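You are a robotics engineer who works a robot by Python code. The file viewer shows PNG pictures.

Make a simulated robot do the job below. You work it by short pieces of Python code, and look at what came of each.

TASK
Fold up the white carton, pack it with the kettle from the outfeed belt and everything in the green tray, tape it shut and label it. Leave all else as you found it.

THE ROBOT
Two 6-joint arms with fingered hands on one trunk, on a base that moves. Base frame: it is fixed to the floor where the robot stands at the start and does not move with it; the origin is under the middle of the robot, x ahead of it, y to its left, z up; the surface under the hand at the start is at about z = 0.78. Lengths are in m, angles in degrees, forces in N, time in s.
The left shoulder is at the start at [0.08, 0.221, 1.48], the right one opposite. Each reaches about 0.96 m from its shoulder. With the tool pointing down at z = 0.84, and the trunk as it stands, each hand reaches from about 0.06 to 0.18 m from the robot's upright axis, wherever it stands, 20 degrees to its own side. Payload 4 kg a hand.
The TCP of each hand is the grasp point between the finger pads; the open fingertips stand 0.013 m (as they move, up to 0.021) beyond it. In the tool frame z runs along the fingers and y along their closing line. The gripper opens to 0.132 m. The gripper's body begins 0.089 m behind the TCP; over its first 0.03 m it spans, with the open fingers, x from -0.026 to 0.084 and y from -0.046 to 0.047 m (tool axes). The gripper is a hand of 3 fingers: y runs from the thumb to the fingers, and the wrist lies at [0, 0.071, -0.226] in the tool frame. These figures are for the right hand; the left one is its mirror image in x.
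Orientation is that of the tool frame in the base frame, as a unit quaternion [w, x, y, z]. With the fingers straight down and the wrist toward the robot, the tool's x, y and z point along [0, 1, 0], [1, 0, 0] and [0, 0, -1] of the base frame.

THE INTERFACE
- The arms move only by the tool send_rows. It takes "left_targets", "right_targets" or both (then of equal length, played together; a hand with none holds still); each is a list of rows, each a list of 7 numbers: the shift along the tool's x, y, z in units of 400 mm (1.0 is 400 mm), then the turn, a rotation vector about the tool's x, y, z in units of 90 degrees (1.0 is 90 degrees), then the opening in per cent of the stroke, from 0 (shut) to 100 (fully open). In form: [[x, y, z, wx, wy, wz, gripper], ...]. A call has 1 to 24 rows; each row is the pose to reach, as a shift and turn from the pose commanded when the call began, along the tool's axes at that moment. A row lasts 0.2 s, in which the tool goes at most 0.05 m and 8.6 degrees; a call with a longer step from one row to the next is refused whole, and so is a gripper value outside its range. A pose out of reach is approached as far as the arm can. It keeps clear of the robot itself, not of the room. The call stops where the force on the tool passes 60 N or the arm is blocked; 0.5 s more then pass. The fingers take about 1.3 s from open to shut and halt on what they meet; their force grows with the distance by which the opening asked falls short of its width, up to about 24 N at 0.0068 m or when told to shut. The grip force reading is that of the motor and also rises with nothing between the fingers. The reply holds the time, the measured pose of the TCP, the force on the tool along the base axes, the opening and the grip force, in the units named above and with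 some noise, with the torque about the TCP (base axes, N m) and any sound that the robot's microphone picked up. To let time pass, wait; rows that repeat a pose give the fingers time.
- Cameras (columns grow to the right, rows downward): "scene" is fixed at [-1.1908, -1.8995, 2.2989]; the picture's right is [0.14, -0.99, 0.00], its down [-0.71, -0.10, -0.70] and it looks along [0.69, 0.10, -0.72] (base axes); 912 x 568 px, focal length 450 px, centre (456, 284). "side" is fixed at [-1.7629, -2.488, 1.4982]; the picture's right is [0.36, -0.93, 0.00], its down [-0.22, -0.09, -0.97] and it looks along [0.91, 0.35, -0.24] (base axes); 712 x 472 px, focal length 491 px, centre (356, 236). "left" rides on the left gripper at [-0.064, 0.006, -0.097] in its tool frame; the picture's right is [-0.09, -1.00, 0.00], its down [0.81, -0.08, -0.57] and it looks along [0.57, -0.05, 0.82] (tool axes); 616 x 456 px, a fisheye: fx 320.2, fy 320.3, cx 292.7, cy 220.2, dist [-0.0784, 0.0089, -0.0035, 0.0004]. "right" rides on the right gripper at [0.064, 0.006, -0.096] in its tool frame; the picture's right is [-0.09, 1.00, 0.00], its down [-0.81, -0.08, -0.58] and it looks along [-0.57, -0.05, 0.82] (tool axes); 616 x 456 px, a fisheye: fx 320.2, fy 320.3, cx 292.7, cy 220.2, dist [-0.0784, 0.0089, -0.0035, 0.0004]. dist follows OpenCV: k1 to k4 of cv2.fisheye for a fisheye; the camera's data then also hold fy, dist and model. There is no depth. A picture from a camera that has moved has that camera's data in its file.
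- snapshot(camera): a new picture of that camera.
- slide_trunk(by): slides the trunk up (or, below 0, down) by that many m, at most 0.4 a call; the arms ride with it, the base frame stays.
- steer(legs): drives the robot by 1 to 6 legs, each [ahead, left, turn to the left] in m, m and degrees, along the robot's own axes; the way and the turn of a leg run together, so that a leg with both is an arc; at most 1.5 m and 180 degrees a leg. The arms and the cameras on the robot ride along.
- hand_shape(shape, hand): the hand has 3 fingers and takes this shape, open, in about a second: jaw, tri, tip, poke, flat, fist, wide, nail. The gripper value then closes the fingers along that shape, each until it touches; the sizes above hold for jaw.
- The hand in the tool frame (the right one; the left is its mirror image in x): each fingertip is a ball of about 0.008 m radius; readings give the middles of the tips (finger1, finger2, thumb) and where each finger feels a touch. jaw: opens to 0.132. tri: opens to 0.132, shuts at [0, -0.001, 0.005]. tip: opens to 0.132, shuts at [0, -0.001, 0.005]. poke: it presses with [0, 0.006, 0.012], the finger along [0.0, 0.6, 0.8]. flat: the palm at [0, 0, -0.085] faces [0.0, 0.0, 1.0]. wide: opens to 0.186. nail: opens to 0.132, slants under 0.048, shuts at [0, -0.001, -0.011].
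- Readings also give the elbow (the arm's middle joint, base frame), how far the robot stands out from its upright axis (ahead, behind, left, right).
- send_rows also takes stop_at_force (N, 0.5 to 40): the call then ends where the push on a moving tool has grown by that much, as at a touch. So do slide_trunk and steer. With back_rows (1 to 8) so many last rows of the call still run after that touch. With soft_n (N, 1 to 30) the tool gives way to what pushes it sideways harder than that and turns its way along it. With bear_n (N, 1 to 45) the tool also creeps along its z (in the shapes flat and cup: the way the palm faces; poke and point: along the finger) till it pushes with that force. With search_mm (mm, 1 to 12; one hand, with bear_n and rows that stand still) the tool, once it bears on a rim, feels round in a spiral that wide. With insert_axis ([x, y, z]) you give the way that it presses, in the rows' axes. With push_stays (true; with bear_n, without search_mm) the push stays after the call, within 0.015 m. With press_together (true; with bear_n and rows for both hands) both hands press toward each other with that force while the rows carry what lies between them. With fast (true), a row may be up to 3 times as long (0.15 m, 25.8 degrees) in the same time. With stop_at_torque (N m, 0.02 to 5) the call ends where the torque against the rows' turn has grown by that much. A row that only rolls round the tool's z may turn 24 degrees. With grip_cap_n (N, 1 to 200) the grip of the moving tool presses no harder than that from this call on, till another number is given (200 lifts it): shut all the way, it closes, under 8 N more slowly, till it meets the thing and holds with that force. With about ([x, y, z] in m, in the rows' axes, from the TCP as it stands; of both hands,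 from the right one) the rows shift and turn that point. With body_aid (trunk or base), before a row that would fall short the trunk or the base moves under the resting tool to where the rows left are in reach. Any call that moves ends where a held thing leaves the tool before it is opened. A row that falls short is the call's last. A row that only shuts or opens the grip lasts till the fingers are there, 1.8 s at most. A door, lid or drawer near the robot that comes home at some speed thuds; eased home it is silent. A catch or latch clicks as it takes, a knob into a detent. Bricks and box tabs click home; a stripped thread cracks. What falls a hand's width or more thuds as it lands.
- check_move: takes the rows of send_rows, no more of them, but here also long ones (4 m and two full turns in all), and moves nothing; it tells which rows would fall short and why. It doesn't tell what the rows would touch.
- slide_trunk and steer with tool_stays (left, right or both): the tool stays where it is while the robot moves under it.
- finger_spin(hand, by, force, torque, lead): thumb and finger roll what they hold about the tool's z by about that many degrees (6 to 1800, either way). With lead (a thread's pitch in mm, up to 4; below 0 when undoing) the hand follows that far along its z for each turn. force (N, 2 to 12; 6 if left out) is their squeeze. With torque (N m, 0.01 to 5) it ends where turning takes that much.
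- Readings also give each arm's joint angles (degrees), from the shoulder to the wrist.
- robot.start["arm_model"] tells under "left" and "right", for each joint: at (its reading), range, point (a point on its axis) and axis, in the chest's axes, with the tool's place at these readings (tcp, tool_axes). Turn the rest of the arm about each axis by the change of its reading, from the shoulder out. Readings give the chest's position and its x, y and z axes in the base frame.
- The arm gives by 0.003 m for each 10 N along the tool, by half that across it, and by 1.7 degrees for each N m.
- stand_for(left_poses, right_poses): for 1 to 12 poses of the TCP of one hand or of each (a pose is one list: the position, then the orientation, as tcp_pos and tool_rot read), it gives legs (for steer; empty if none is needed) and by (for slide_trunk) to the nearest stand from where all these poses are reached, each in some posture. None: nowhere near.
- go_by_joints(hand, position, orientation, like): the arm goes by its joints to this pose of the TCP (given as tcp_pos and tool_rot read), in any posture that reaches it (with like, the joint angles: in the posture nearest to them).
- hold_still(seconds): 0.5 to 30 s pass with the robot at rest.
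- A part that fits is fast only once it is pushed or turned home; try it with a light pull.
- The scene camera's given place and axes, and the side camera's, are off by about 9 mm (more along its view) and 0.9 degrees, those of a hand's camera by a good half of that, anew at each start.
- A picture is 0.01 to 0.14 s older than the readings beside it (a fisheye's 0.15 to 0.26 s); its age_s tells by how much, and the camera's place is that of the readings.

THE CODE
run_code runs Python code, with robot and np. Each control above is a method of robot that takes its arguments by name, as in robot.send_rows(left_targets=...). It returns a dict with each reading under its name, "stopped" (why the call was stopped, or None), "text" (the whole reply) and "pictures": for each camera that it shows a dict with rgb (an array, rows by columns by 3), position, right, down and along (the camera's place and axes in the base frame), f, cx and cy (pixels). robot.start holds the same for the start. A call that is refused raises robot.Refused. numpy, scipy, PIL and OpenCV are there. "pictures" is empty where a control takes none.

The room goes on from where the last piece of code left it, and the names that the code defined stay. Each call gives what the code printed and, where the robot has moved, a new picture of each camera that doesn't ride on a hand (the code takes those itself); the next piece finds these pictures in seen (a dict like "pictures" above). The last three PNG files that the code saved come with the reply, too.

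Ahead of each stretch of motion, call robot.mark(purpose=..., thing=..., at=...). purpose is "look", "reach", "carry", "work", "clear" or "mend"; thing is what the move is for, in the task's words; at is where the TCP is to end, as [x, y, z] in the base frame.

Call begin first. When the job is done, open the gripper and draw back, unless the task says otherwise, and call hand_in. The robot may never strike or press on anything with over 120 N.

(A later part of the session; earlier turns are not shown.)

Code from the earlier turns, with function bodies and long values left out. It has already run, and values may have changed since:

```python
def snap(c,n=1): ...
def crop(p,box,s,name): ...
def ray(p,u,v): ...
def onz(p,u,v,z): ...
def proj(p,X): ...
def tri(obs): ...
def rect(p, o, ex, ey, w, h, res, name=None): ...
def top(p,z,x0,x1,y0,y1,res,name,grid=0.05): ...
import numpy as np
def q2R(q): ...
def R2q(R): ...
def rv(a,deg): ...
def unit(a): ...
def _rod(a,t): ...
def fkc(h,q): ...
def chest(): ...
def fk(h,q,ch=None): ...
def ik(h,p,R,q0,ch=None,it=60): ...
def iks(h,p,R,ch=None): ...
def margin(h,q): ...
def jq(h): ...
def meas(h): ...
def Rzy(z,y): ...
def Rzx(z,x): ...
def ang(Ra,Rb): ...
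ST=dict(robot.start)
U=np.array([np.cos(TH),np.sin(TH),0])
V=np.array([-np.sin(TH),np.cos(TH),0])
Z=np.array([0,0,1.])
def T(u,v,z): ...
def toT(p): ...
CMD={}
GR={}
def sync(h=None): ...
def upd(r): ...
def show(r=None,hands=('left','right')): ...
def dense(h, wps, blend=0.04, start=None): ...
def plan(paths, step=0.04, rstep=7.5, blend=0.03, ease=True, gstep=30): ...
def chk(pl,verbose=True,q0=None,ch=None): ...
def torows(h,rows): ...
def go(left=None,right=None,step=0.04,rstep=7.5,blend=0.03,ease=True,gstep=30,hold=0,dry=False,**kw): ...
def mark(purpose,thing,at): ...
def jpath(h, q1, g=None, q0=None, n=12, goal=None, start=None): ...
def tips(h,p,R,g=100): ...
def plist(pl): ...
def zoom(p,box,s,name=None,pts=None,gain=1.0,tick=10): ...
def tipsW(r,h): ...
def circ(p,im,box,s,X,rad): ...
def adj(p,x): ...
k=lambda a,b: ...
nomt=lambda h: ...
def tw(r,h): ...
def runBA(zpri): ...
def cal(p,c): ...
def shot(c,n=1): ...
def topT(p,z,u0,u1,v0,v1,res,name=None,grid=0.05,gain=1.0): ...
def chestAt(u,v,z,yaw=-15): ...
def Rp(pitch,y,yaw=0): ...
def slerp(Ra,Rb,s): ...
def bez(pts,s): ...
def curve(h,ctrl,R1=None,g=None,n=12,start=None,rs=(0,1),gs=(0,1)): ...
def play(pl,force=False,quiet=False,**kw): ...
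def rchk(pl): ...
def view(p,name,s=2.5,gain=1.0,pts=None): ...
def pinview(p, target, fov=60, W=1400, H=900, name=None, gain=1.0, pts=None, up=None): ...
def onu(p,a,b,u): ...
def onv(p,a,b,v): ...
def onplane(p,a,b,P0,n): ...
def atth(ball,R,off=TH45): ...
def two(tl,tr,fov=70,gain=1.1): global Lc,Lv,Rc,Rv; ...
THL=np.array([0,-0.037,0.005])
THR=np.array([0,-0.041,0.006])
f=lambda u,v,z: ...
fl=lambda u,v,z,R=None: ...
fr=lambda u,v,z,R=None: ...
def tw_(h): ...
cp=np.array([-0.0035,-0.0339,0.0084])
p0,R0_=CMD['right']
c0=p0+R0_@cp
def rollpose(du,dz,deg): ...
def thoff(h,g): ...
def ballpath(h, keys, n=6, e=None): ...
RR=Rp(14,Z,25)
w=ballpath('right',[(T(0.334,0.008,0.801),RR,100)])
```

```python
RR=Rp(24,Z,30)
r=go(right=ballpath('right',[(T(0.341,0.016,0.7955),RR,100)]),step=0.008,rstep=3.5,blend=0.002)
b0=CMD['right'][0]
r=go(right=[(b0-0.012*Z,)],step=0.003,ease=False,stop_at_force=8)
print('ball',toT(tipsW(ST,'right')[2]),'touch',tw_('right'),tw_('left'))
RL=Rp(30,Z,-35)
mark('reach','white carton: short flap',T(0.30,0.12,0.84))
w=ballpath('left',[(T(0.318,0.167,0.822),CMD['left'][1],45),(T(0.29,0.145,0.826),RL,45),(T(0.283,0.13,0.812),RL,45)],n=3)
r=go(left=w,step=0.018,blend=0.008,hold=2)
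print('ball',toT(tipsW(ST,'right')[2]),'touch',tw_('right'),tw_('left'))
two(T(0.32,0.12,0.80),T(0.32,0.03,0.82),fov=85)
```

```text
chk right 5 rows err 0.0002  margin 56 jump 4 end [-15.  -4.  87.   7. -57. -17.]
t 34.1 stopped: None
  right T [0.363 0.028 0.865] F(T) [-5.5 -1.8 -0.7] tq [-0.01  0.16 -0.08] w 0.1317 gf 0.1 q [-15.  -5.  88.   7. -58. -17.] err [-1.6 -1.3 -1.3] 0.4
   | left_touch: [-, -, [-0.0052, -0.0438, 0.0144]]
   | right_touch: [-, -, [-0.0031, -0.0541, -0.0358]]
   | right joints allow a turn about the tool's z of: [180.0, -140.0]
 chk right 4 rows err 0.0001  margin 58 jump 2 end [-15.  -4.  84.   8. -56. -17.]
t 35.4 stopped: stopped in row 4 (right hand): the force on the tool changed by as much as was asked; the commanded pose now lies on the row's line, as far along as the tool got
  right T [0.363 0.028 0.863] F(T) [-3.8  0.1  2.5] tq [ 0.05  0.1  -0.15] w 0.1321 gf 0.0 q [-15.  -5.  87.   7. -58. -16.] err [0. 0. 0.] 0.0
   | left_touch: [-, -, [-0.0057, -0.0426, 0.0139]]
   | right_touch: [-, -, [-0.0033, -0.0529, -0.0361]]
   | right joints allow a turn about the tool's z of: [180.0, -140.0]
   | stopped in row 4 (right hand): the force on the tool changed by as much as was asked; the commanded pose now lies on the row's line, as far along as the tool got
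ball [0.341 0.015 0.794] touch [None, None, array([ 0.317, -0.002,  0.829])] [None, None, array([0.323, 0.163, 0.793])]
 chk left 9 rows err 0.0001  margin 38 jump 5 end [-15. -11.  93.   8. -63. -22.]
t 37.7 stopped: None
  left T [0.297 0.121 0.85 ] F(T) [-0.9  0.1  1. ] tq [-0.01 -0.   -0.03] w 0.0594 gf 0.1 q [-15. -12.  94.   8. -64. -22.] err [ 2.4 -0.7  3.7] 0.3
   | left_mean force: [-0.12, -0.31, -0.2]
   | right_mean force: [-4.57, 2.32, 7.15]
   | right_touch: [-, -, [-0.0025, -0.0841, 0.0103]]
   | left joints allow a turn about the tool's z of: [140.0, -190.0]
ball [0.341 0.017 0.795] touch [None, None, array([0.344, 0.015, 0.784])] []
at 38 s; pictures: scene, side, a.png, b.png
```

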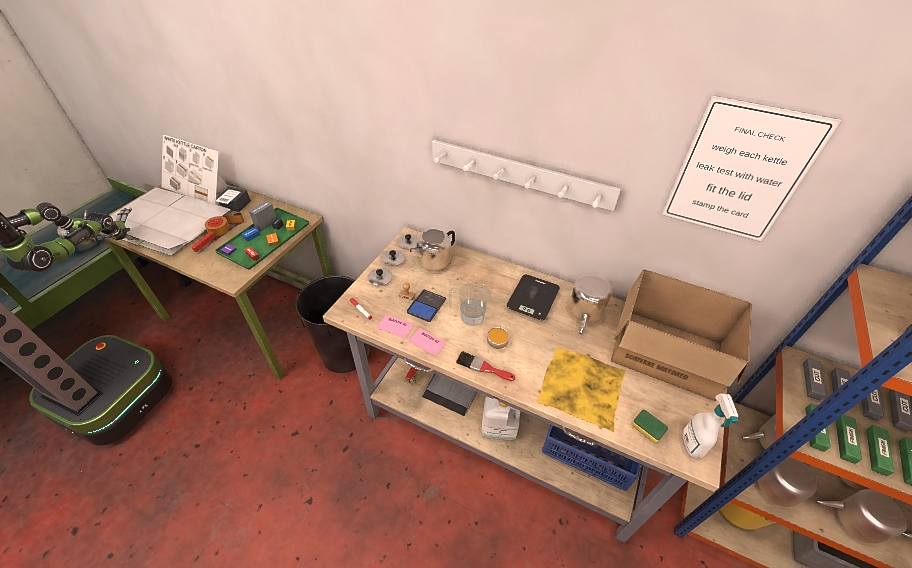

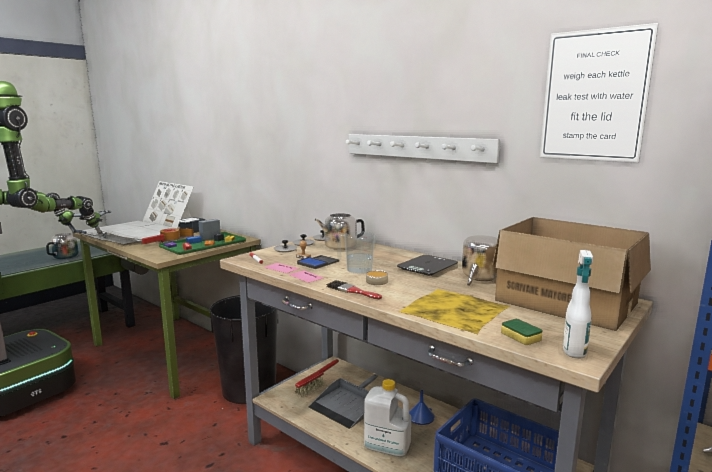

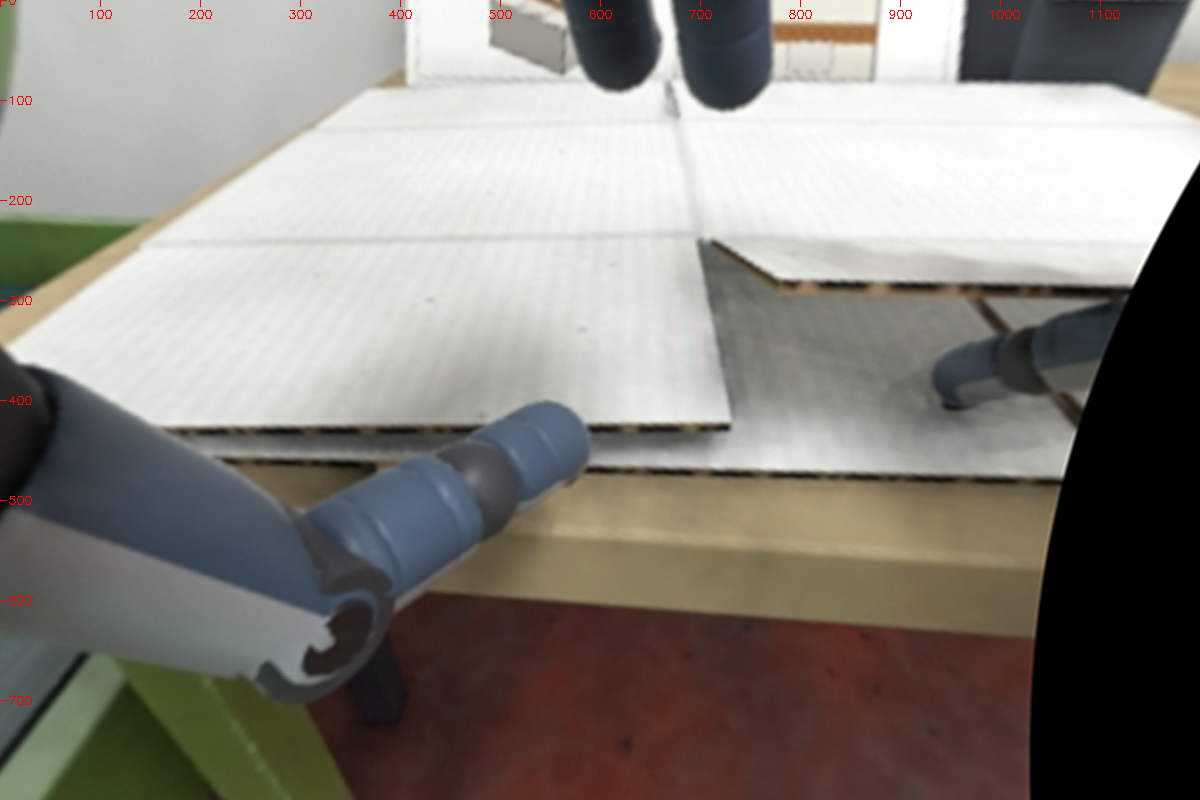

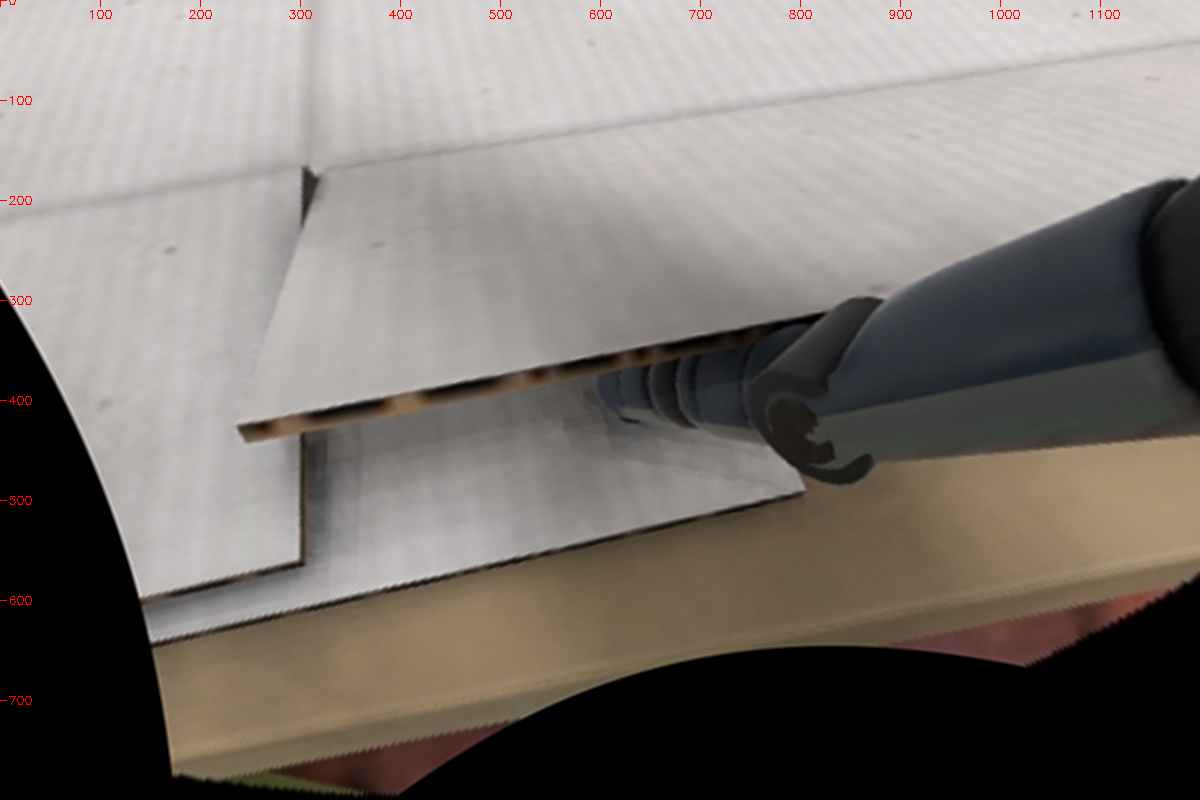

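```python
lib5 = r'''
def fchain(g):
    G=[0,45,100]
    tip=[np.interp(g,G,[0.0085,0.038,0.075]),0.0045]
    k1=[np.interp(g,G,[0.018,0.045,0.069]),np.interp(g,G,[-0.013,-0.014,-0.016])]
    k2=[np.interp(g,G,[0.040,0.063,0.062]),np.interp(g,G,[-0.035,-0.037,-0.045])]
    return np.array([tip,k1,k2,[0.028,-0.095]]),np.array([0.0085,0.009,0.012,0.013])
def hspheres(h,p,R,g,q=None,ch=None):
    c,rad=fchain(g); S=[]
    t=np.linspace(0,3,13); yy=np.interp(t,range(4),c[:,0]); zz=np.interp(t,range(4),c[:,1]); rr=np.interp(t,range(4),rad)
    for x,s in ((0,-1),(0.012,1),(-0.012,1)): S+=[[x,s*a,b,r] for a,b,r in zip(yy,zz,rr)]
    S+=[[0,y,-0.115,0.029] for y in (-0.018,0,0.018)]
    sx=1 if h=='right' else -1
    S+=[[sx*0.066,0.006,-0.103,0.021],[sx*0.04,0.006,-0.115,0.012]]
    S+=[[0,0.071*s,-0.14-0.086*s,0.036+0.016*s] for s in (0.15,0.45,0.75,1)]
    S=np.array(S); P=p+S[:,:3]@R.T; r=S[:,3]
    if q is not None:
        _,_,pts=fk(h,q,ch); sh,el,wr=pts[1],pts[2],pts[4]
        A=[el+(wr-el)*s for s in np.linspace(0,0.9,8)]+[sh+(el-sh)*s for s in np.linspace(0,1,7)]
        P=np.vstack([P,A]); r=np.r_[r,[0.065,0.058]+[0.048]*6,[0.06]*7]
    return P,r
def hh(a,b):
    d=np.linalg.norm(a[0][:,None]-b[0][None],axis=2)-a[1][:,None]-b[1][None]; i,j=np.unravel_index(d.argmin(),d.shape); return d[i,j],i,j
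def sdbox(S,c,Rb,half):
    q=np.abs((S[0]-c)@Rb)-half; d=np.linalg.norm(np.maximum(q,0),axis=1)+np.minimum(q.max(1),0)-S[1]; return d.min(),int(d.argmin())
RT=np.stack([U,V,Z],1)
TABLE=(T(0.593,-0.195,0.765),rv(Z,-3.0)@RT,np.array([0.325,0.512,0.015]))
def clr(pl,obs=None,every=False):
    obs=dict(obs or {}); obs.setdefault('table',TABLE)
    chk(pl,False); n=len(next(iter(pl.values()))); best={}
    for i in range(n):
        S={h:(hspheres(h,*pl[h][i],chk.qs[h][i]) if h in pl else hspheres(h,*CMD[h],GR[h],jq(h))) for h in ('left','right')}
        vals={'hands':hh(S['left'],S['right'])}
        for h in pl:
            for k,o in obs.items(): vals[h[0]+'-'+k]=sdbox(S[h],*(o(i) if callable(o) else o))
        if every: print(i,{k:(round(v[0],3),)+tuple(int(x) for x in v[1:]) for k,v in vals.items()})
        for k,v in vals.items():
            if k not in best or v[0]<best[k][0]: best[k]=(round(float(v[0]),3),'row',i,'sph')+tuple(int(x) for x in v[1:])
    print(' clear:',best); return best
'''
open('lib5.py','w').write(lib5); exec(lib5)
sync('left')
RL=Rp(33,Z,-42); RR1=Rp(8,Z,36); RR2=Rp(-8,Z,38)
bR=CMD['right'][0]+CMD['right'][1]@thoff('right',100); print(toT(bR))
wl=ballpath('left',[(T(0.298,0.085,0.812),RL,40),(T(0.328,0.064,0.812),RL,35),(T(0.345,0.062,0.815),RL,35)],n=4)
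wr=ballpath('right',[(bR,Rp(22,Z,33),100),(bR,Rp(15,Z,36),100),(bR,RR2,100)],n=4)
p=go(left=wl,right=wr,step=0.015,rstep=5,blend=0.004,dry=True); clr(p,every=True); print(chk.qs['right'])
```

```text
[0.339 0.014 0.792]
 chk left 12 rows err 0.0001  margin 48 jump 3 end [-21.   3.  79.   7. -67. -23.]
 chk right 12 rows err 0.0002  margin 57 jump 15 end [ -2.  -8.  69.  75. -30. -94.]
0 {'hands': (np.float64(0.047), 33, 42), 'l-table': (np.float64(0.026), 0), 'r-table': (np.float64(0.004), 0)}
1 {'hands': (np.float64(0.041), 34, 42), 'l-table': (np.float64(0.025), 0), 'r-table': (np.float64(0.004), 0)}
2 {'hands': (np.float64(0.035), 42, 42), 'l-table': (np.float64(0.024), 0), 'r-table': (np.float64(0.004), 0)}
3 {'hands': (np.float64(0.024), 42, 42), 'l-table': (np.float64(0.023), 0), 'r-table': (np.float64(0.004), 0)}
4 {'hands': (np.float64(0.012), 42, 42), 'l-table': (np.float64(0.022), 8), 'r-table': (np.float64(0.004), 0)}
5 {'hands': (np.float64(0.004), 42, 42), 'l-table': (np.float64(0.02), 8), 'r-table': (np.float64(0.004), 0)}
6 {'hands': (np.float64(0.005), 42, 42), 'l-table': (np.float64(0.02), 8), 'r-table': (np.float64(0.004), 0)}
7 {'hands': (np.float64(0.014), 42, 42), 'l-table': (np.float64(0.02), 8), 'r-table': (np.float64(0.004), 0)}
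8 {'hands': (np.float64(0.016), 34, 13), 'l-table': (np.float64(0.021), 8), 'r-table': (np.float64(0.004), 0)}
9 {'hands': (np.float64(0.022), 34, 13), 'l-table': (np.float64(0.022), 8), 'r-table': (np.float64(0.004), 0)}
10 {'hands': (np.float64(0.031), 34, 13), 'l-table': (np.float64(0.022), 8), 'r-table': (np.float64(0.004), 0)}
11 {'hands': (np.float64(0.034), 34, 13), 'l-table': (np.float64(0.022), 8), 'r-table': (np.float64(0.004), 0)}
 clear: {'hands': (0.004, 'row', 5, 'sph', 42, 42), 'l-table': (0.02, 'row', 6, 'sph', 8), 'r-table': (0.004, 'row', 7, 'sph', 0)}
[array([-14.72 ,  -4.378,  86.338,   8.036, -57.277, -17.646]), array([-14.273,  -4.585,  86.266,   8.881, -56.582, -19.41 ]), array([-13.759,  -4.803,  86.169,   9.886, -55.835, -21.435]), array([-13.176,  -5.038,  86.017,  11.091, -54.973, -23.681]), array([-11.978,  -5.968,  85.629,  14.114, -51.797, -27.816]), array([-10.632,  -6.814,  84.923,  17.927, -48.478, -32.798]), array([ -9.126,  -7.835,  83.634,  23.438, -43.894, -39.064]), array([ -7.503,  -8.758,  81.495,  31.548, -38.586, -47.632]), array([ -5.865,  -9.187,  78.581,  42.255, -34.182, -58.901]), array([ -4.23 ,  -9.055,  74.791,  55.895, -31.249, -73.233]), array([ -2.835,  -8.463,  70.69 ,  69.991, -30.314, -88.027]), array([ -2.348,  -8.11 ,  68.996,  75.219, -30.454, -93.544])]
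at 38 s; pictures: none, as the robot has not moved
```

```python
RL=Rp(33,Z,-48); RR2=Rp(3,Z,42); bR=bR-0.0012*Z
wl=ballpath('left',[(T(0.294,0.092,0.806),RL,40),(T(0.326,0.066,0.806),RL,35),(T(0.350,0.062,0.813),RL,35)],n=4)
wr=ballpath('right',[(bR,Rp(22,Z,40),100),(bR,Rp(16,Z,43),100),(bR,RR2,100)],n=4)
p=go(left=wl,right=wr,step=0.014,rstep=4,blend=0.004,dry=True,hold=2); b=clr(p); rchk(p)
if b['hands'][0]>0.012:
    mark('reach','white carton: long flap',wl[-1][0])
    r=play(p)
    print('ball',toT(tipsW(ST,'left')[2]),toT(tipsW(ST,'right')[2]),'touch',tw_('right'),tw_('left'))
    two(T(0.34,0.08,0.81),T(0.34,0.03,0.82),fov=85)
```

```text
chk left 13 rows err 0.0001  margin 47 jump 3 end [-19.   5.  77.   9. -67. -32.]
 chk right 13 rows err 0.0002  margin 58 jump 7 end [ -3.  -7.  77.  46. -39. -67.]
 clear: {'hands': (0.014, 'row', 8, 'sph', 34, 14), 'l-table': (0.014, 'row', 6, 'sph', 8), 'r-table': (0.003, 'row', 12, 'sph', 0)}
 RCHK: every row is in reach
left fingertips at the last pose, as now bent (base frame): [[0.361, -0.068, 0.869], [0.382, -0.057, 0.869], [0.352, -0.024, 0.805]]
right fingertips at the last pose, as now bent (base frame): [[0.335, -0.057, 0.939], [0.346, -0.078, 0.939], [0.334, -0.073, 0.79]]
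 chk left 13 rows err 0.0001  margin 47 jump 3 end [-19.   5.  77.   9. -67. -32.]
 chk right 13 rows err 0.0002  margin 58 jump 7 end [ -3.  -7.  77.  46. -39. -67.]
t 40.9 stopped: None
  left T [0.358 0.055 0.84 ] F(T) [-2.4  0.6 -3.2] tq [-0.04  0.02  0.02] w 0.0474 gf 0.1 q [-19.   4.  78.   9. -67. -32.] err [-0.3  1.5 -1.5] 0.2
  right T [0.341 0.015 0.868] F(T) [-2.9  0.3  8. ] tq [0.07 0.23 0.03] w 0.1321 gf 0.0 q [ -3.  -8.  78.  46. -39. -68.] err [2.5 0.7 1.5] 0.7
   | left_mean force: [-2.03, 0.62, -2.56]
   | left_touch: [-, -, [0.0009, -0.0332, -0.0187]]
   | right_mean force: [-2.29, 1.21, 7.4]
   | right_touch: [-, -, [0.0049, -0.0838, 0.0106]]
   | left joints allow a turn about the tool's z of: [100.0, -210.0]
   | right joints allow a turn about the tool's z of: [120.0, -40.0]
ball [0.347 0.066 0.81 ] [0.343 0.016 0.793] touch [None, None, array([0.343, 0.023, 0.784])] [None, None, array([0.336, 0.08 , 0.822])]
at 41 s; pictures: scene, side, a.png, b.png
```

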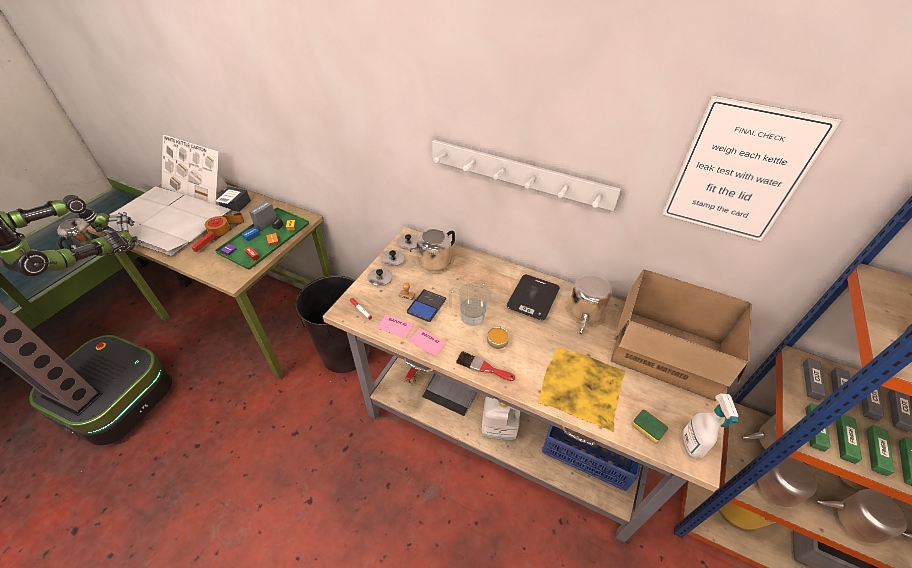

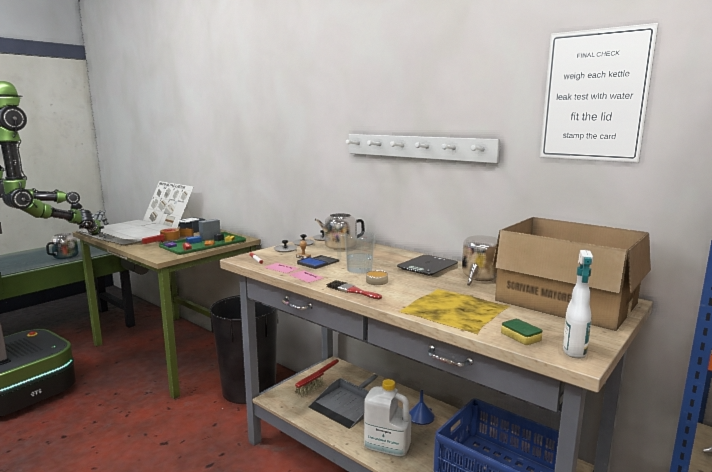

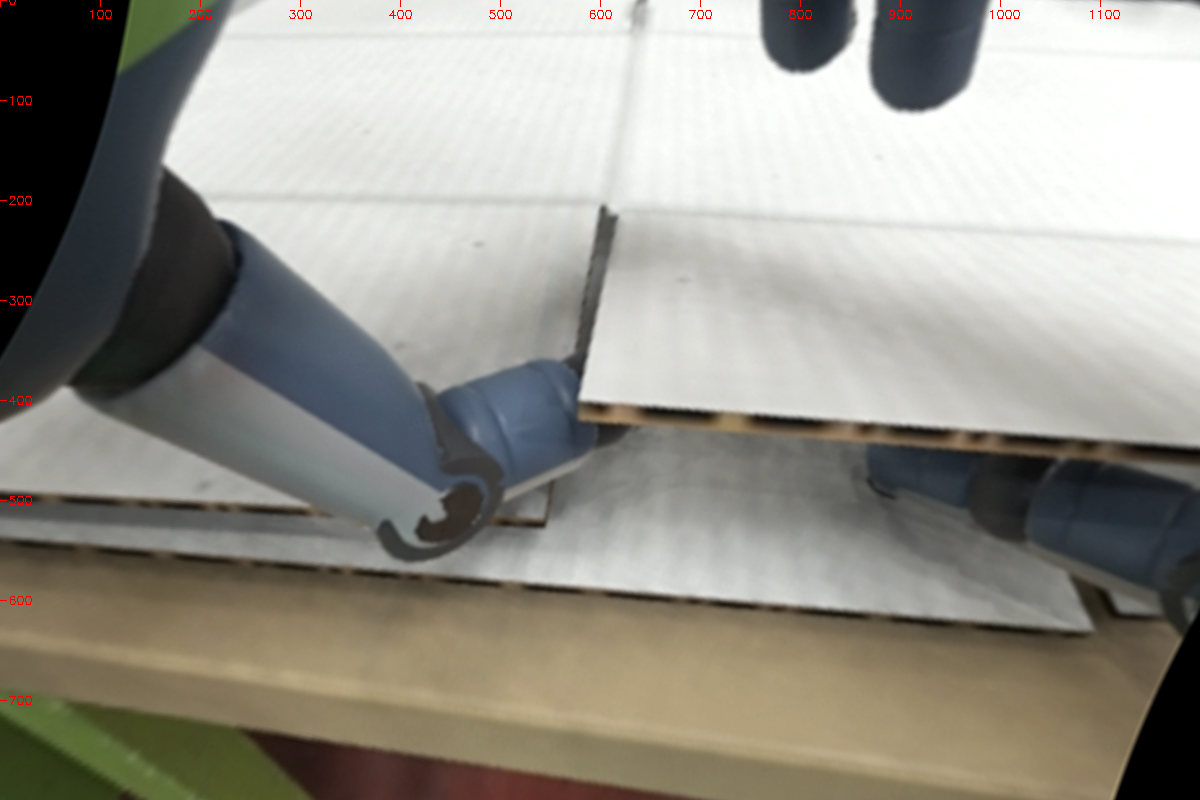

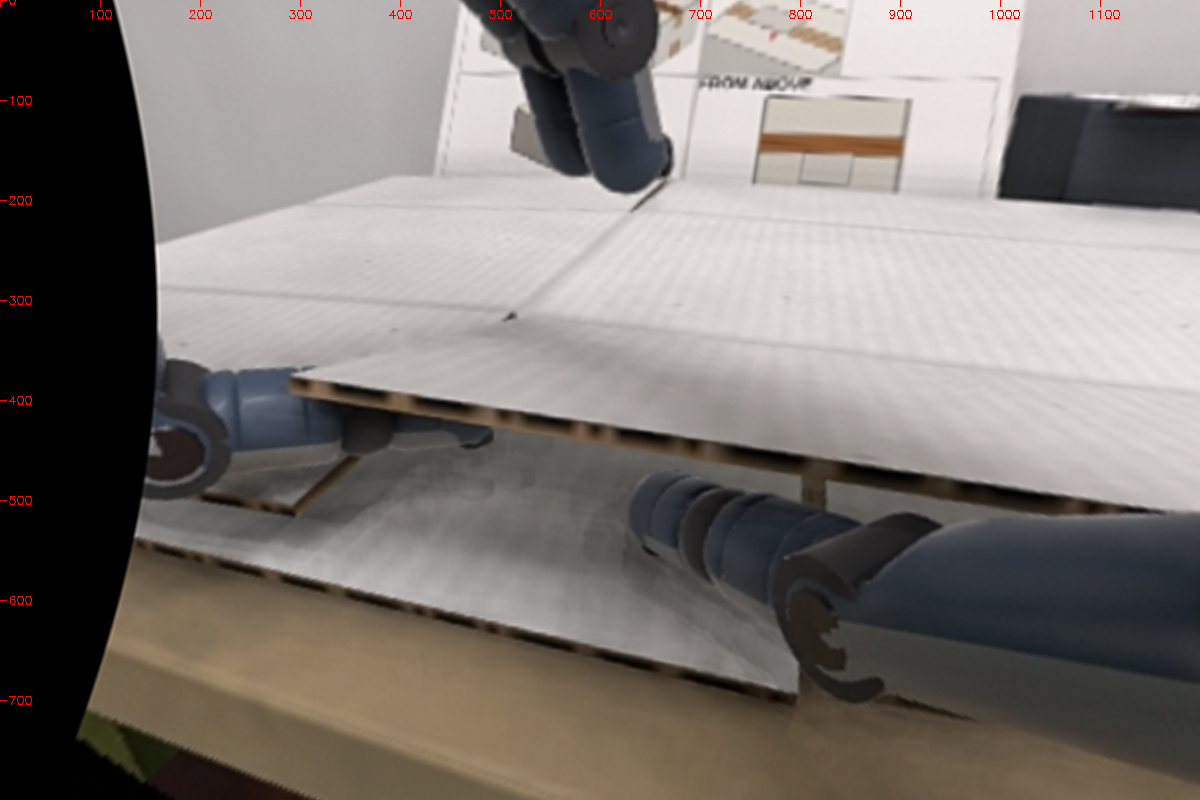

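```python
RL=Rp(24,Z,-46)
wl=ballpath('left',[(T(0.364,0.062,0.843),RL,35)],n=4)
mark('work','white carton: open it to a tube',wl[-1][0])
r=go(left=wl,step=0.008,blend=0.002,hold=2)
print('ball',toT(tipsW(ST,'left')[2]),toT(tipsW(ST,'right')[2]),'touch',tw_('right'),tw_('left'))
two(T(0.36,0.08,0.83),T(0.36,0.03,0.83),fov=90)
```

```text
chk left 8 rows err 0.0002  margin 48 jump 1 end [-16.   2.  81.  15. -61. -35.]
t 42.9 stopped: None
  left T [0.369 0.058 0.87 ] F(T) [-4.8  1.3 -2.3] tq [0.05 0.13 0.03] w 0.048 gf 0.0 q [-16.   1.  82.  14. -61. -34.] err [-0.1  1.1 -2.4] 0.4
   | left_mean force: [-2.92, 2.07, -2.57]
   | left_touch: [-, -, [0.0016, -0.0257, 0.0017]]
   | right_mean force: [-0.14, 0.19, 7.85]
   | right_touch: [-, -, [0.0022, -0.0851, 0.0105]]
   | left joints allow a turn about the tool's z of: [90.0, -210.0]
ball [0.361 0.066 0.838] [0.345 0.015 0.793] touch [None, None, array([0.348, 0.02 , 0.784])] [None, None, array([0.364, 0.065, 0.846])]
at 43 s; pictures: scene, side, a.png, b.png
```

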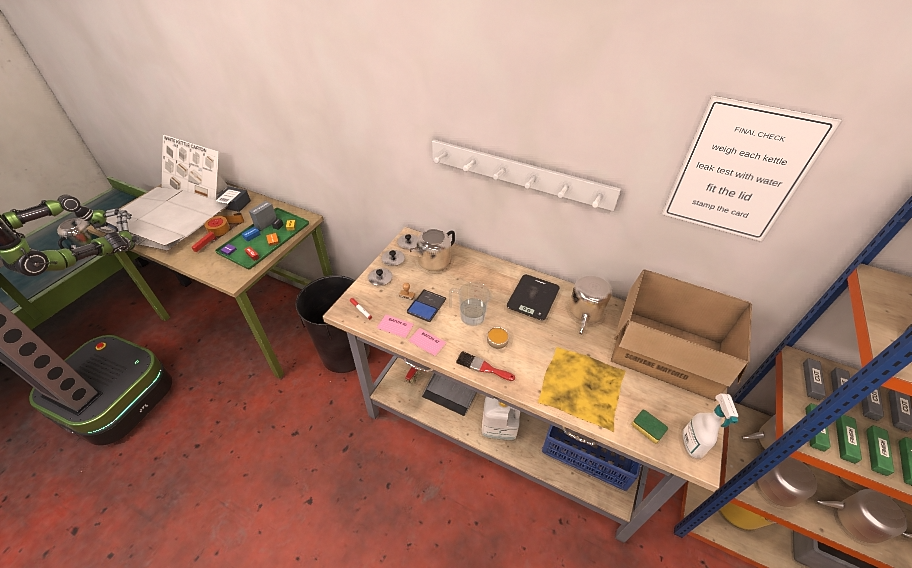

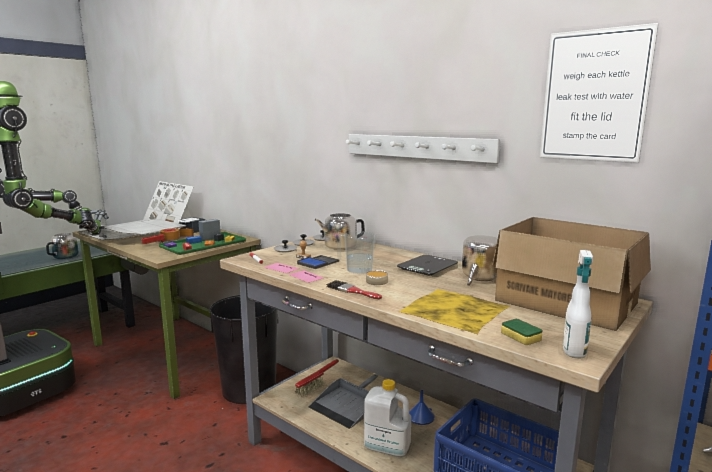

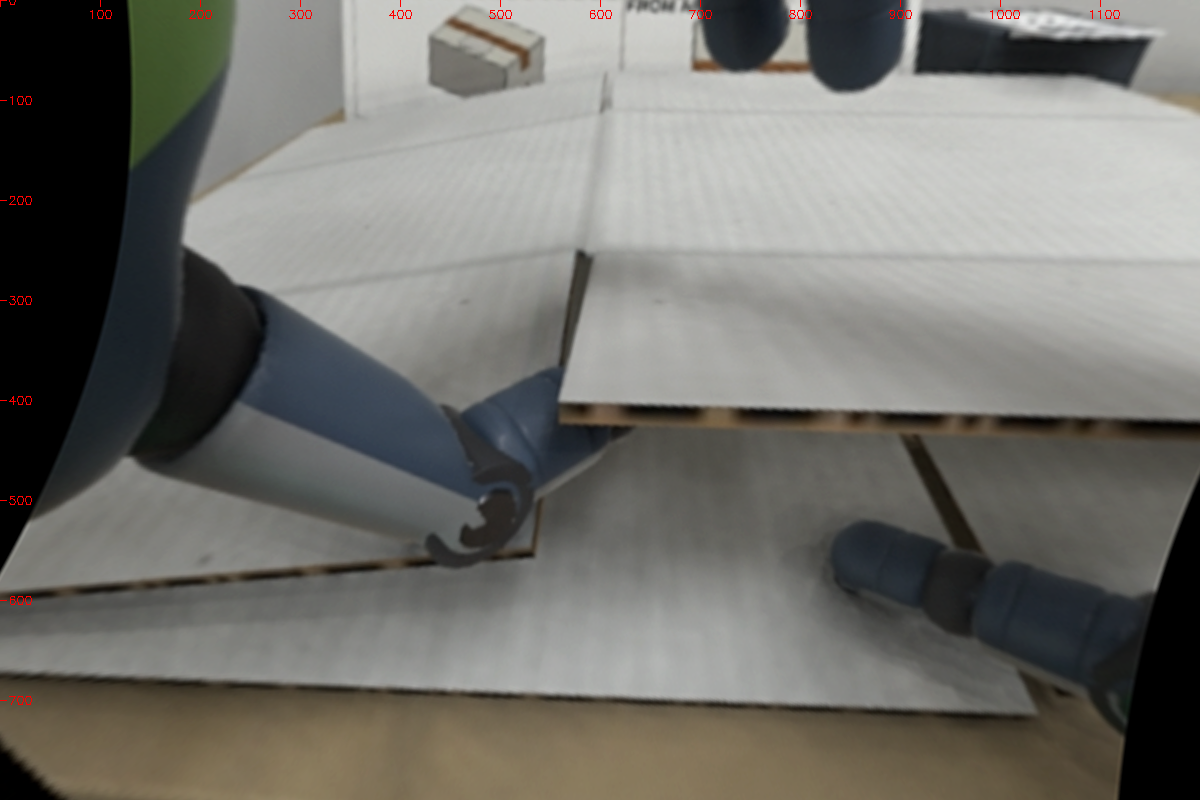

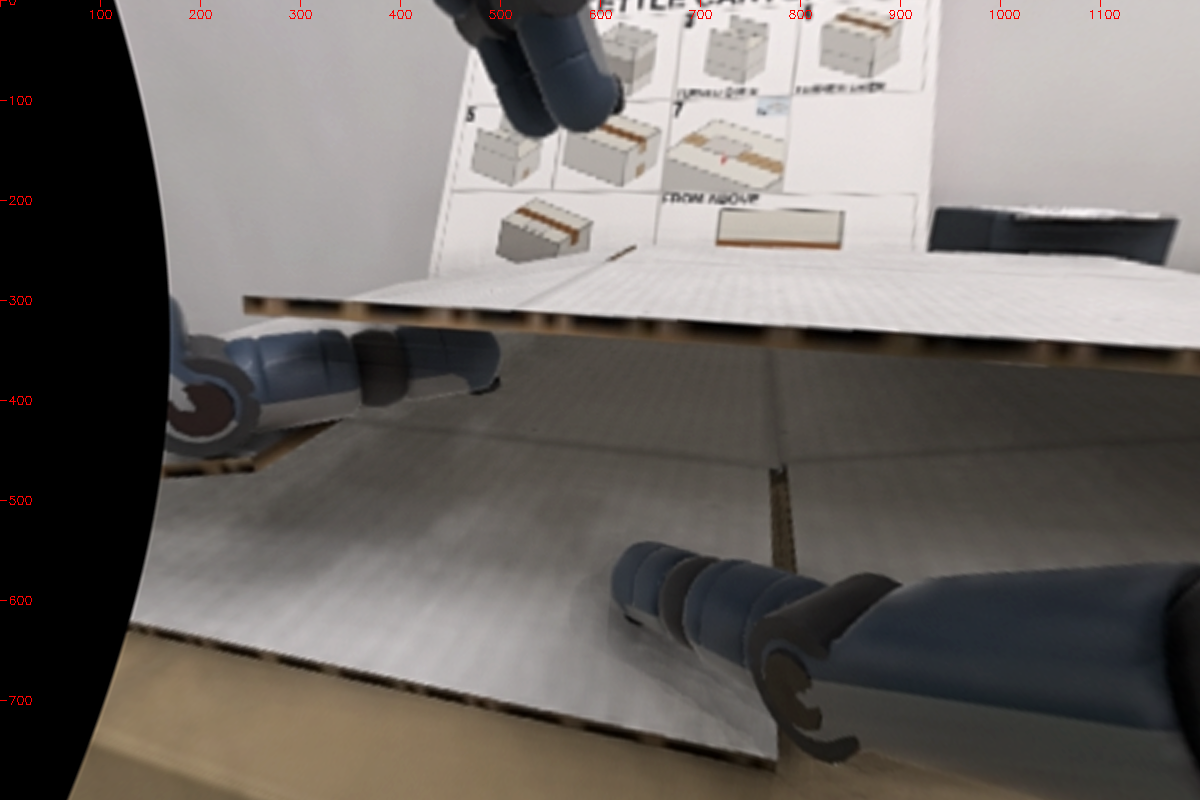

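```python
print('DA corner',toT(onz(Rv,776,765,0.783)),toT(onz(Lv,1035,711,0.783)),'left on edge',toT(onz(Rv,140,626,0.783)),toT(onz(Lv,20,675,0.783)))
for nm,ob in {'long corner':[(Lv,560,413),(Rv,245,304)],'short corner':[(Lv,535,553),(Rv,254,467)],'DA':[(Lv,1035,711),(Rv,776,765)]}.items():
    X,e=tri(ob); print(nm,toT(X).round(4),np.round(e,4))
print('B crease',toT(onu(Lv,583,253,0.427)),toT(onu(Lv,583,253,0.43)), 'D slot end',toT(onz(Rv,779,467,0.784)))
p0,R0_=meas('left'); print([ (R0_.T@(onplane(Rv,a,b,p0,R0_[:,0])-p0)).round(4) for a,b in ((470,355),(380,368),(205,405))])
p0,R0_=meas('right'); print([ (R0_.T@(onplane(Lv,a,b,p0,R0_[:,0])-p0)).round(4) for a,b in ((868,556),(958,592))])
S5=shot('scene',6); zoom(S5,(80,125,280,285),7,'a.png',tick=20);
```

```text
DA corner [ 0.313 -0.012  0.783] [ 0.315 -0.013  0.783] left on edge [0.316 0.127 0.783] [0.319 0.208 0.783]
long corner [0.321 0.085 0.858] [0.001 0.001]
short corner [0.322 0.091 0.825] [0.001 0.001]
DA [ 0.315 -0.013  0.782] [0.001 0.001]
B crease [0.427 0.086 0.834] [0.43  0.087 0.832] D slot end [ 0.43  -0.018  0.784]
[array([ 0.   , -0.033,  0.006]), array([-0.   , -0.042, -0.014]), array([-0.   , -0.058, -0.044])]
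[array([ 0.   , -0.074,  0.005]), array([-0.   , -0.069, -0.014])]
at 43 s; pictures: a.png
```

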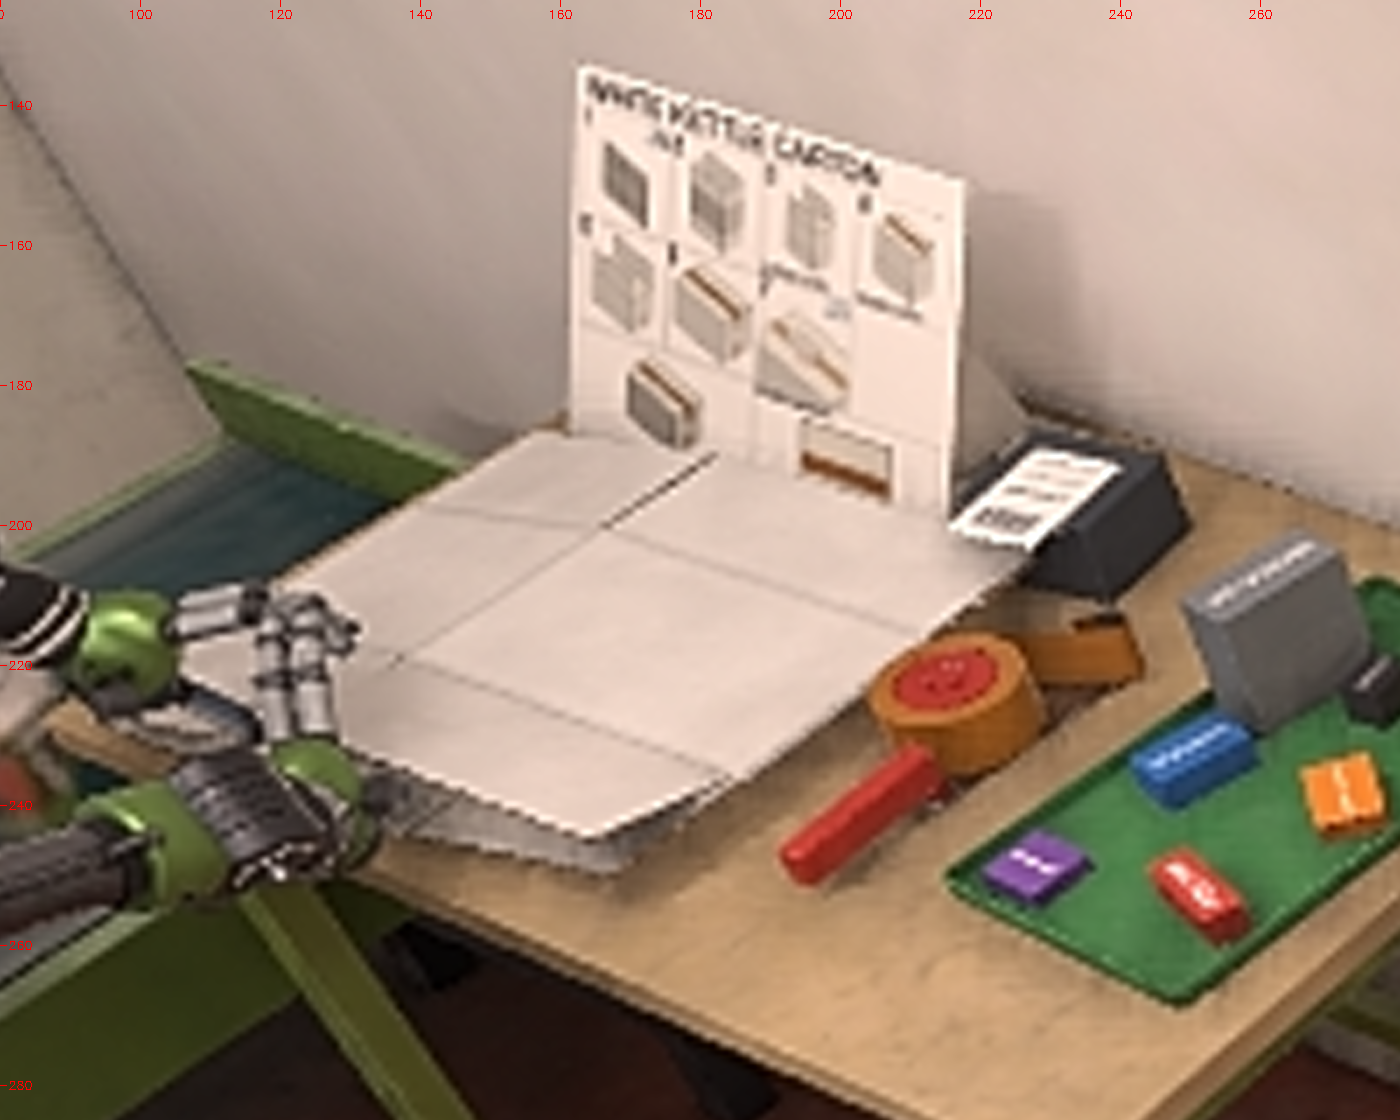

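```python
bL=CMD['left'][0]+CMD['left'][1]@thoff('left',35)
RL=Rp(22,Z,-42)
wl=ballpath('left',[(bL+T(0,-0.002,0),RL,0)],n=4)
mark('work','white carton: pinch the long flap',wl[-1][0])
r=go(left=wl,step=0.008,gstep=6,blend=0.002,hold=2)
print('ball',toT(tipsW(ST,'left')[2]),'touch',tw_('right'),tw_('left'))
bR=CMD['right'][0]+CMD['right'][1]@thoff('right',100); print(toT(bR))
RR2=Rp(-13,Z,42)
wr=ballpath('right',[(bR+T(-0.004,0,0.003),Rp(2,Z,42),100),(bR+T(-0.056,0.012,0.003),RR2,100)],n=4)
pl0,Rl0=CMD['left']
wl=[(pl0+T(-0.05*s,0,0),Rl0,0) for s in (0,0,0,0,0.25,0.5,0.75,1)]
p=go(left=wl,right=wr,step=0.012,rstep=3,blend=0.004,dry=True,hold=2); b=clr(p); rchk(p); print(chk.qs['right'][-4:])
two(T(0.36,0.08,0.83),T(0.36,0.03,0.83),fov=90)
```

```text
chk left 10 rows err 0.0001  margin 54 jump 1 end [-17.  -0.  79.  14. -54. -31.]
t 45.5 stopped: None
  left T [0.361 0.065 0.85 ] F(T) [-1.4  3.   0.3] tq [ 0.09  0.21 -0.06] w 0.016 gf 24.1 q [-17.  -1.  79.  14. -54. -31.] err [-0.5  2.6 -0.6] 0.5
   | left_mean force: [0.39, 1.34, -0.23]
   | left_touch: [[-0.0135, 0.0047, 0.0024], [0.0095, -0.0021, 0.0006], [0.0019, -0.0044, 0.0]]
   | right_mean force: [-1.85, 0.38, 8.99]
   | right_touch: [-, -, [-0.0054, -0.0839, 0.0102]]
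   | left joints allow a turn about the tool's z of: [130.0, -190.0]
ball [0.358 0.067 0.84 ] touch [None, None, array([0.352, 0.015, 0.785])] [array([0.355, 0.052, 0.853]), array([0.367, 0.072, 0.848]), array([0.361, 0.067, 0.846])]
[0.339 0.014 0.791]
 chk left 10 rows err 0.0001  margin 59 jump 1 end [-20.  -7.  86.  13. -53. -28.]
 chk right 10 rows err 0.0000  margin 53 jump 8 end [  -1.  -13.   70.   90.  -35. -111.]
 clear: {'hands': (0.036, 'row', 0, 'sph', 34, 13), 'l-table': (0.034, 'row', 0, 'sph', 8), 'r-table': (0.005, 'row', 0, 'sph', 0)}
 RCHK: every row is in reach
left fingertips at the last pose, as now bent (base frame): [[0.31, -0.03, 0.857], [0.329, -0.014, 0.853], [0.316, -0.016, 0.84]]
right fingertips at the last pose, as now bent (base frame): [[0.247, -0.05, 0.937], [0.258, -0.071, 0.938], [0.283, -0.047, 0.792]]
[array([  -1.275,  -13.36 ,   70.189,   87.571,  -34.986, -108.661]), array([  -1.24 ,  -13.467,   69.501,   89.995,  -35.273, -111.117]), array([  -1.24 ,  -13.467,   69.501,   89.995,  -35.273, -111.117]), array([  -1.24 ,  -13.467,   69.501,   89.995,  -35.273, -111.117])]
at 45 s; pictures: scene, side, a.png, b.png
```

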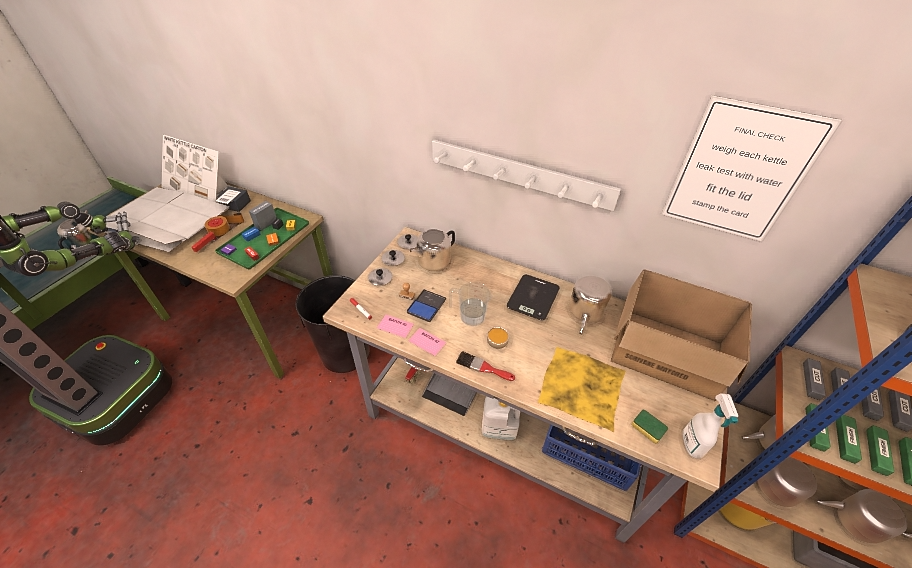

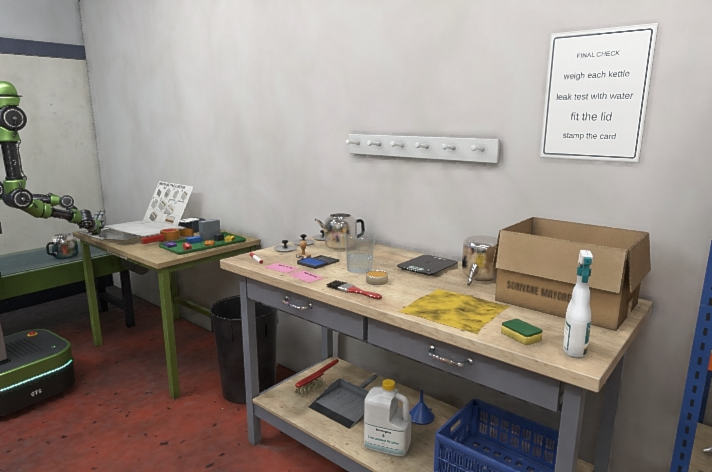

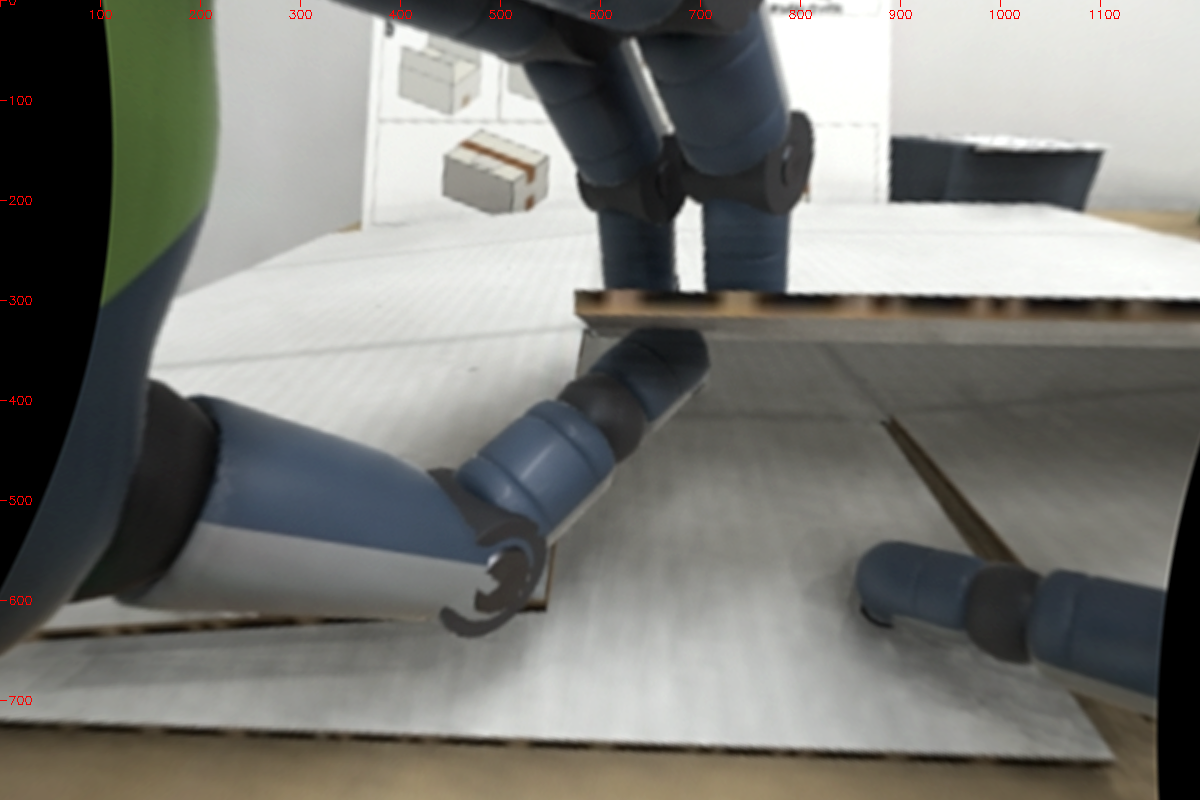

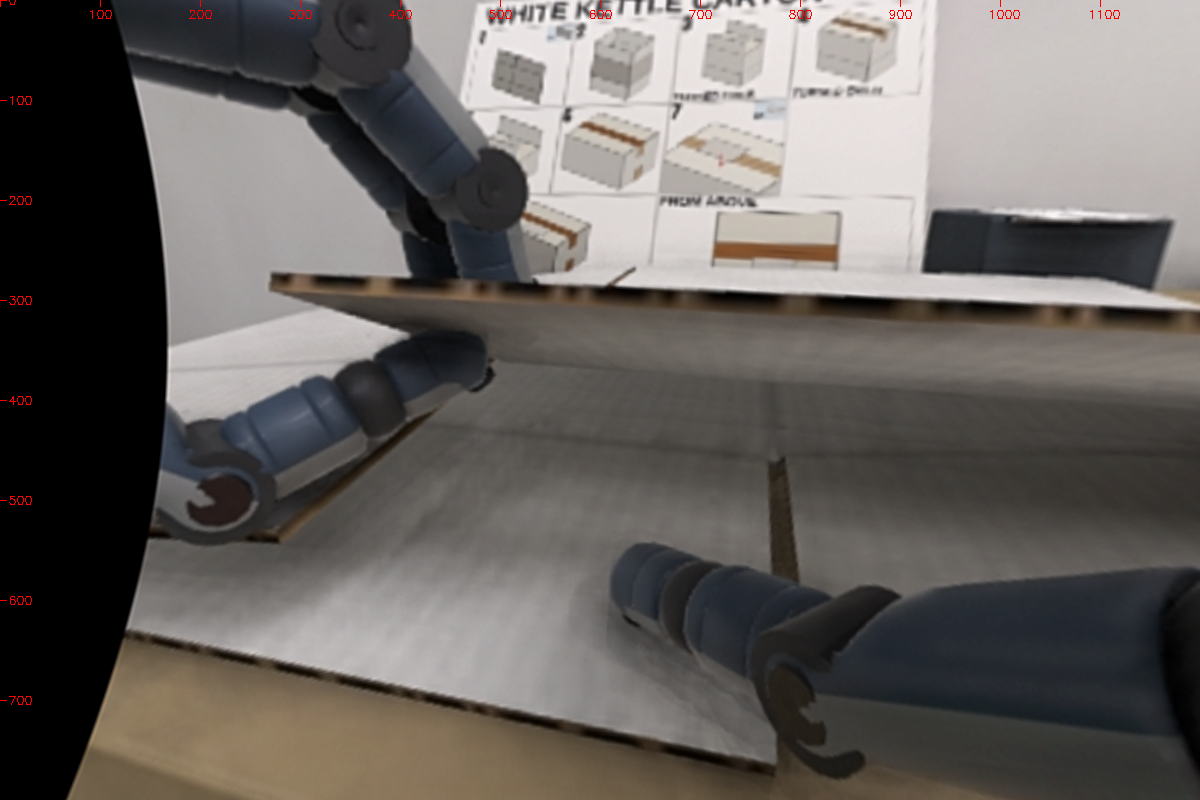

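```python
mark('work','white carton: draw it clear of the label',wl[-1][0])
r=play(p)
print('ball',toT(tipsW(ST,'right')[2]),'touch',tw_('right'),tw_('left'))
two(T(0.31,0.08,0.83),T(0.31,0.03,0.83),fov=90)
S5=shot('scene',6); zoom(S5,(80,125,280,285),7,'c.png',tick=20);
```

```text
chk left 10 rows err 0.0001  margin 59 jump 1 end [-20.  -7.  86.  13. -53. -28.]
 chk right 10 rows err 0.0000  margin 53 jump 8 end [  -1.  -13.   70.   90.  -35. -111.]
t 47.7 stopped: None
  left T [0.313 0.065 0.849] F(T) [2.  1.8 0.4] tq [-0.01  0.14  0.02] w 0.0132 gf 23.1 q [-20.  -8.  87.  13. -54. -27.] err [ 1.1  2.5 -1.6] 0.3
  right T [0.271 0.013 0.867] F(T) [-1.5 -1.2  3.5] tq [-0.05 -0.04  0.02] w 0.1309 gf 0.1 q [  -2.  -13.   69.   91.  -35. -113.] err [3.9 1.  0.6] 1.1
   | left_mean force: [2.06, 0.95, -0.22]
   | left_touch: [[-0.0137, 0.0043, 0.0031], [0.0101, -0.0022, 0.0007], [0.0015, -0.0033, -0.0001]]
   | right_mean force: [-0.38, -1.45, 3.55]
   | right_touch: [-, -, [-0.0003, -0.085, 0.0012]]
   | left joints allow a turn about the tool's z of: [130.0, -190.0]
   | right joints allow a turn about the tool's z of: [90.0, -20.0]
ball [0.288 0.026 0.793] touch [None, None, array([0.288, 0.026, 0.785])] [array([0.307, 0.051, 0.852]), array([0.319, 0.072, 0.846]), array([0.313, 0.067, 0.846])]
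at 48 s; pictures: scene, side, a.png, b.png, c.png
```

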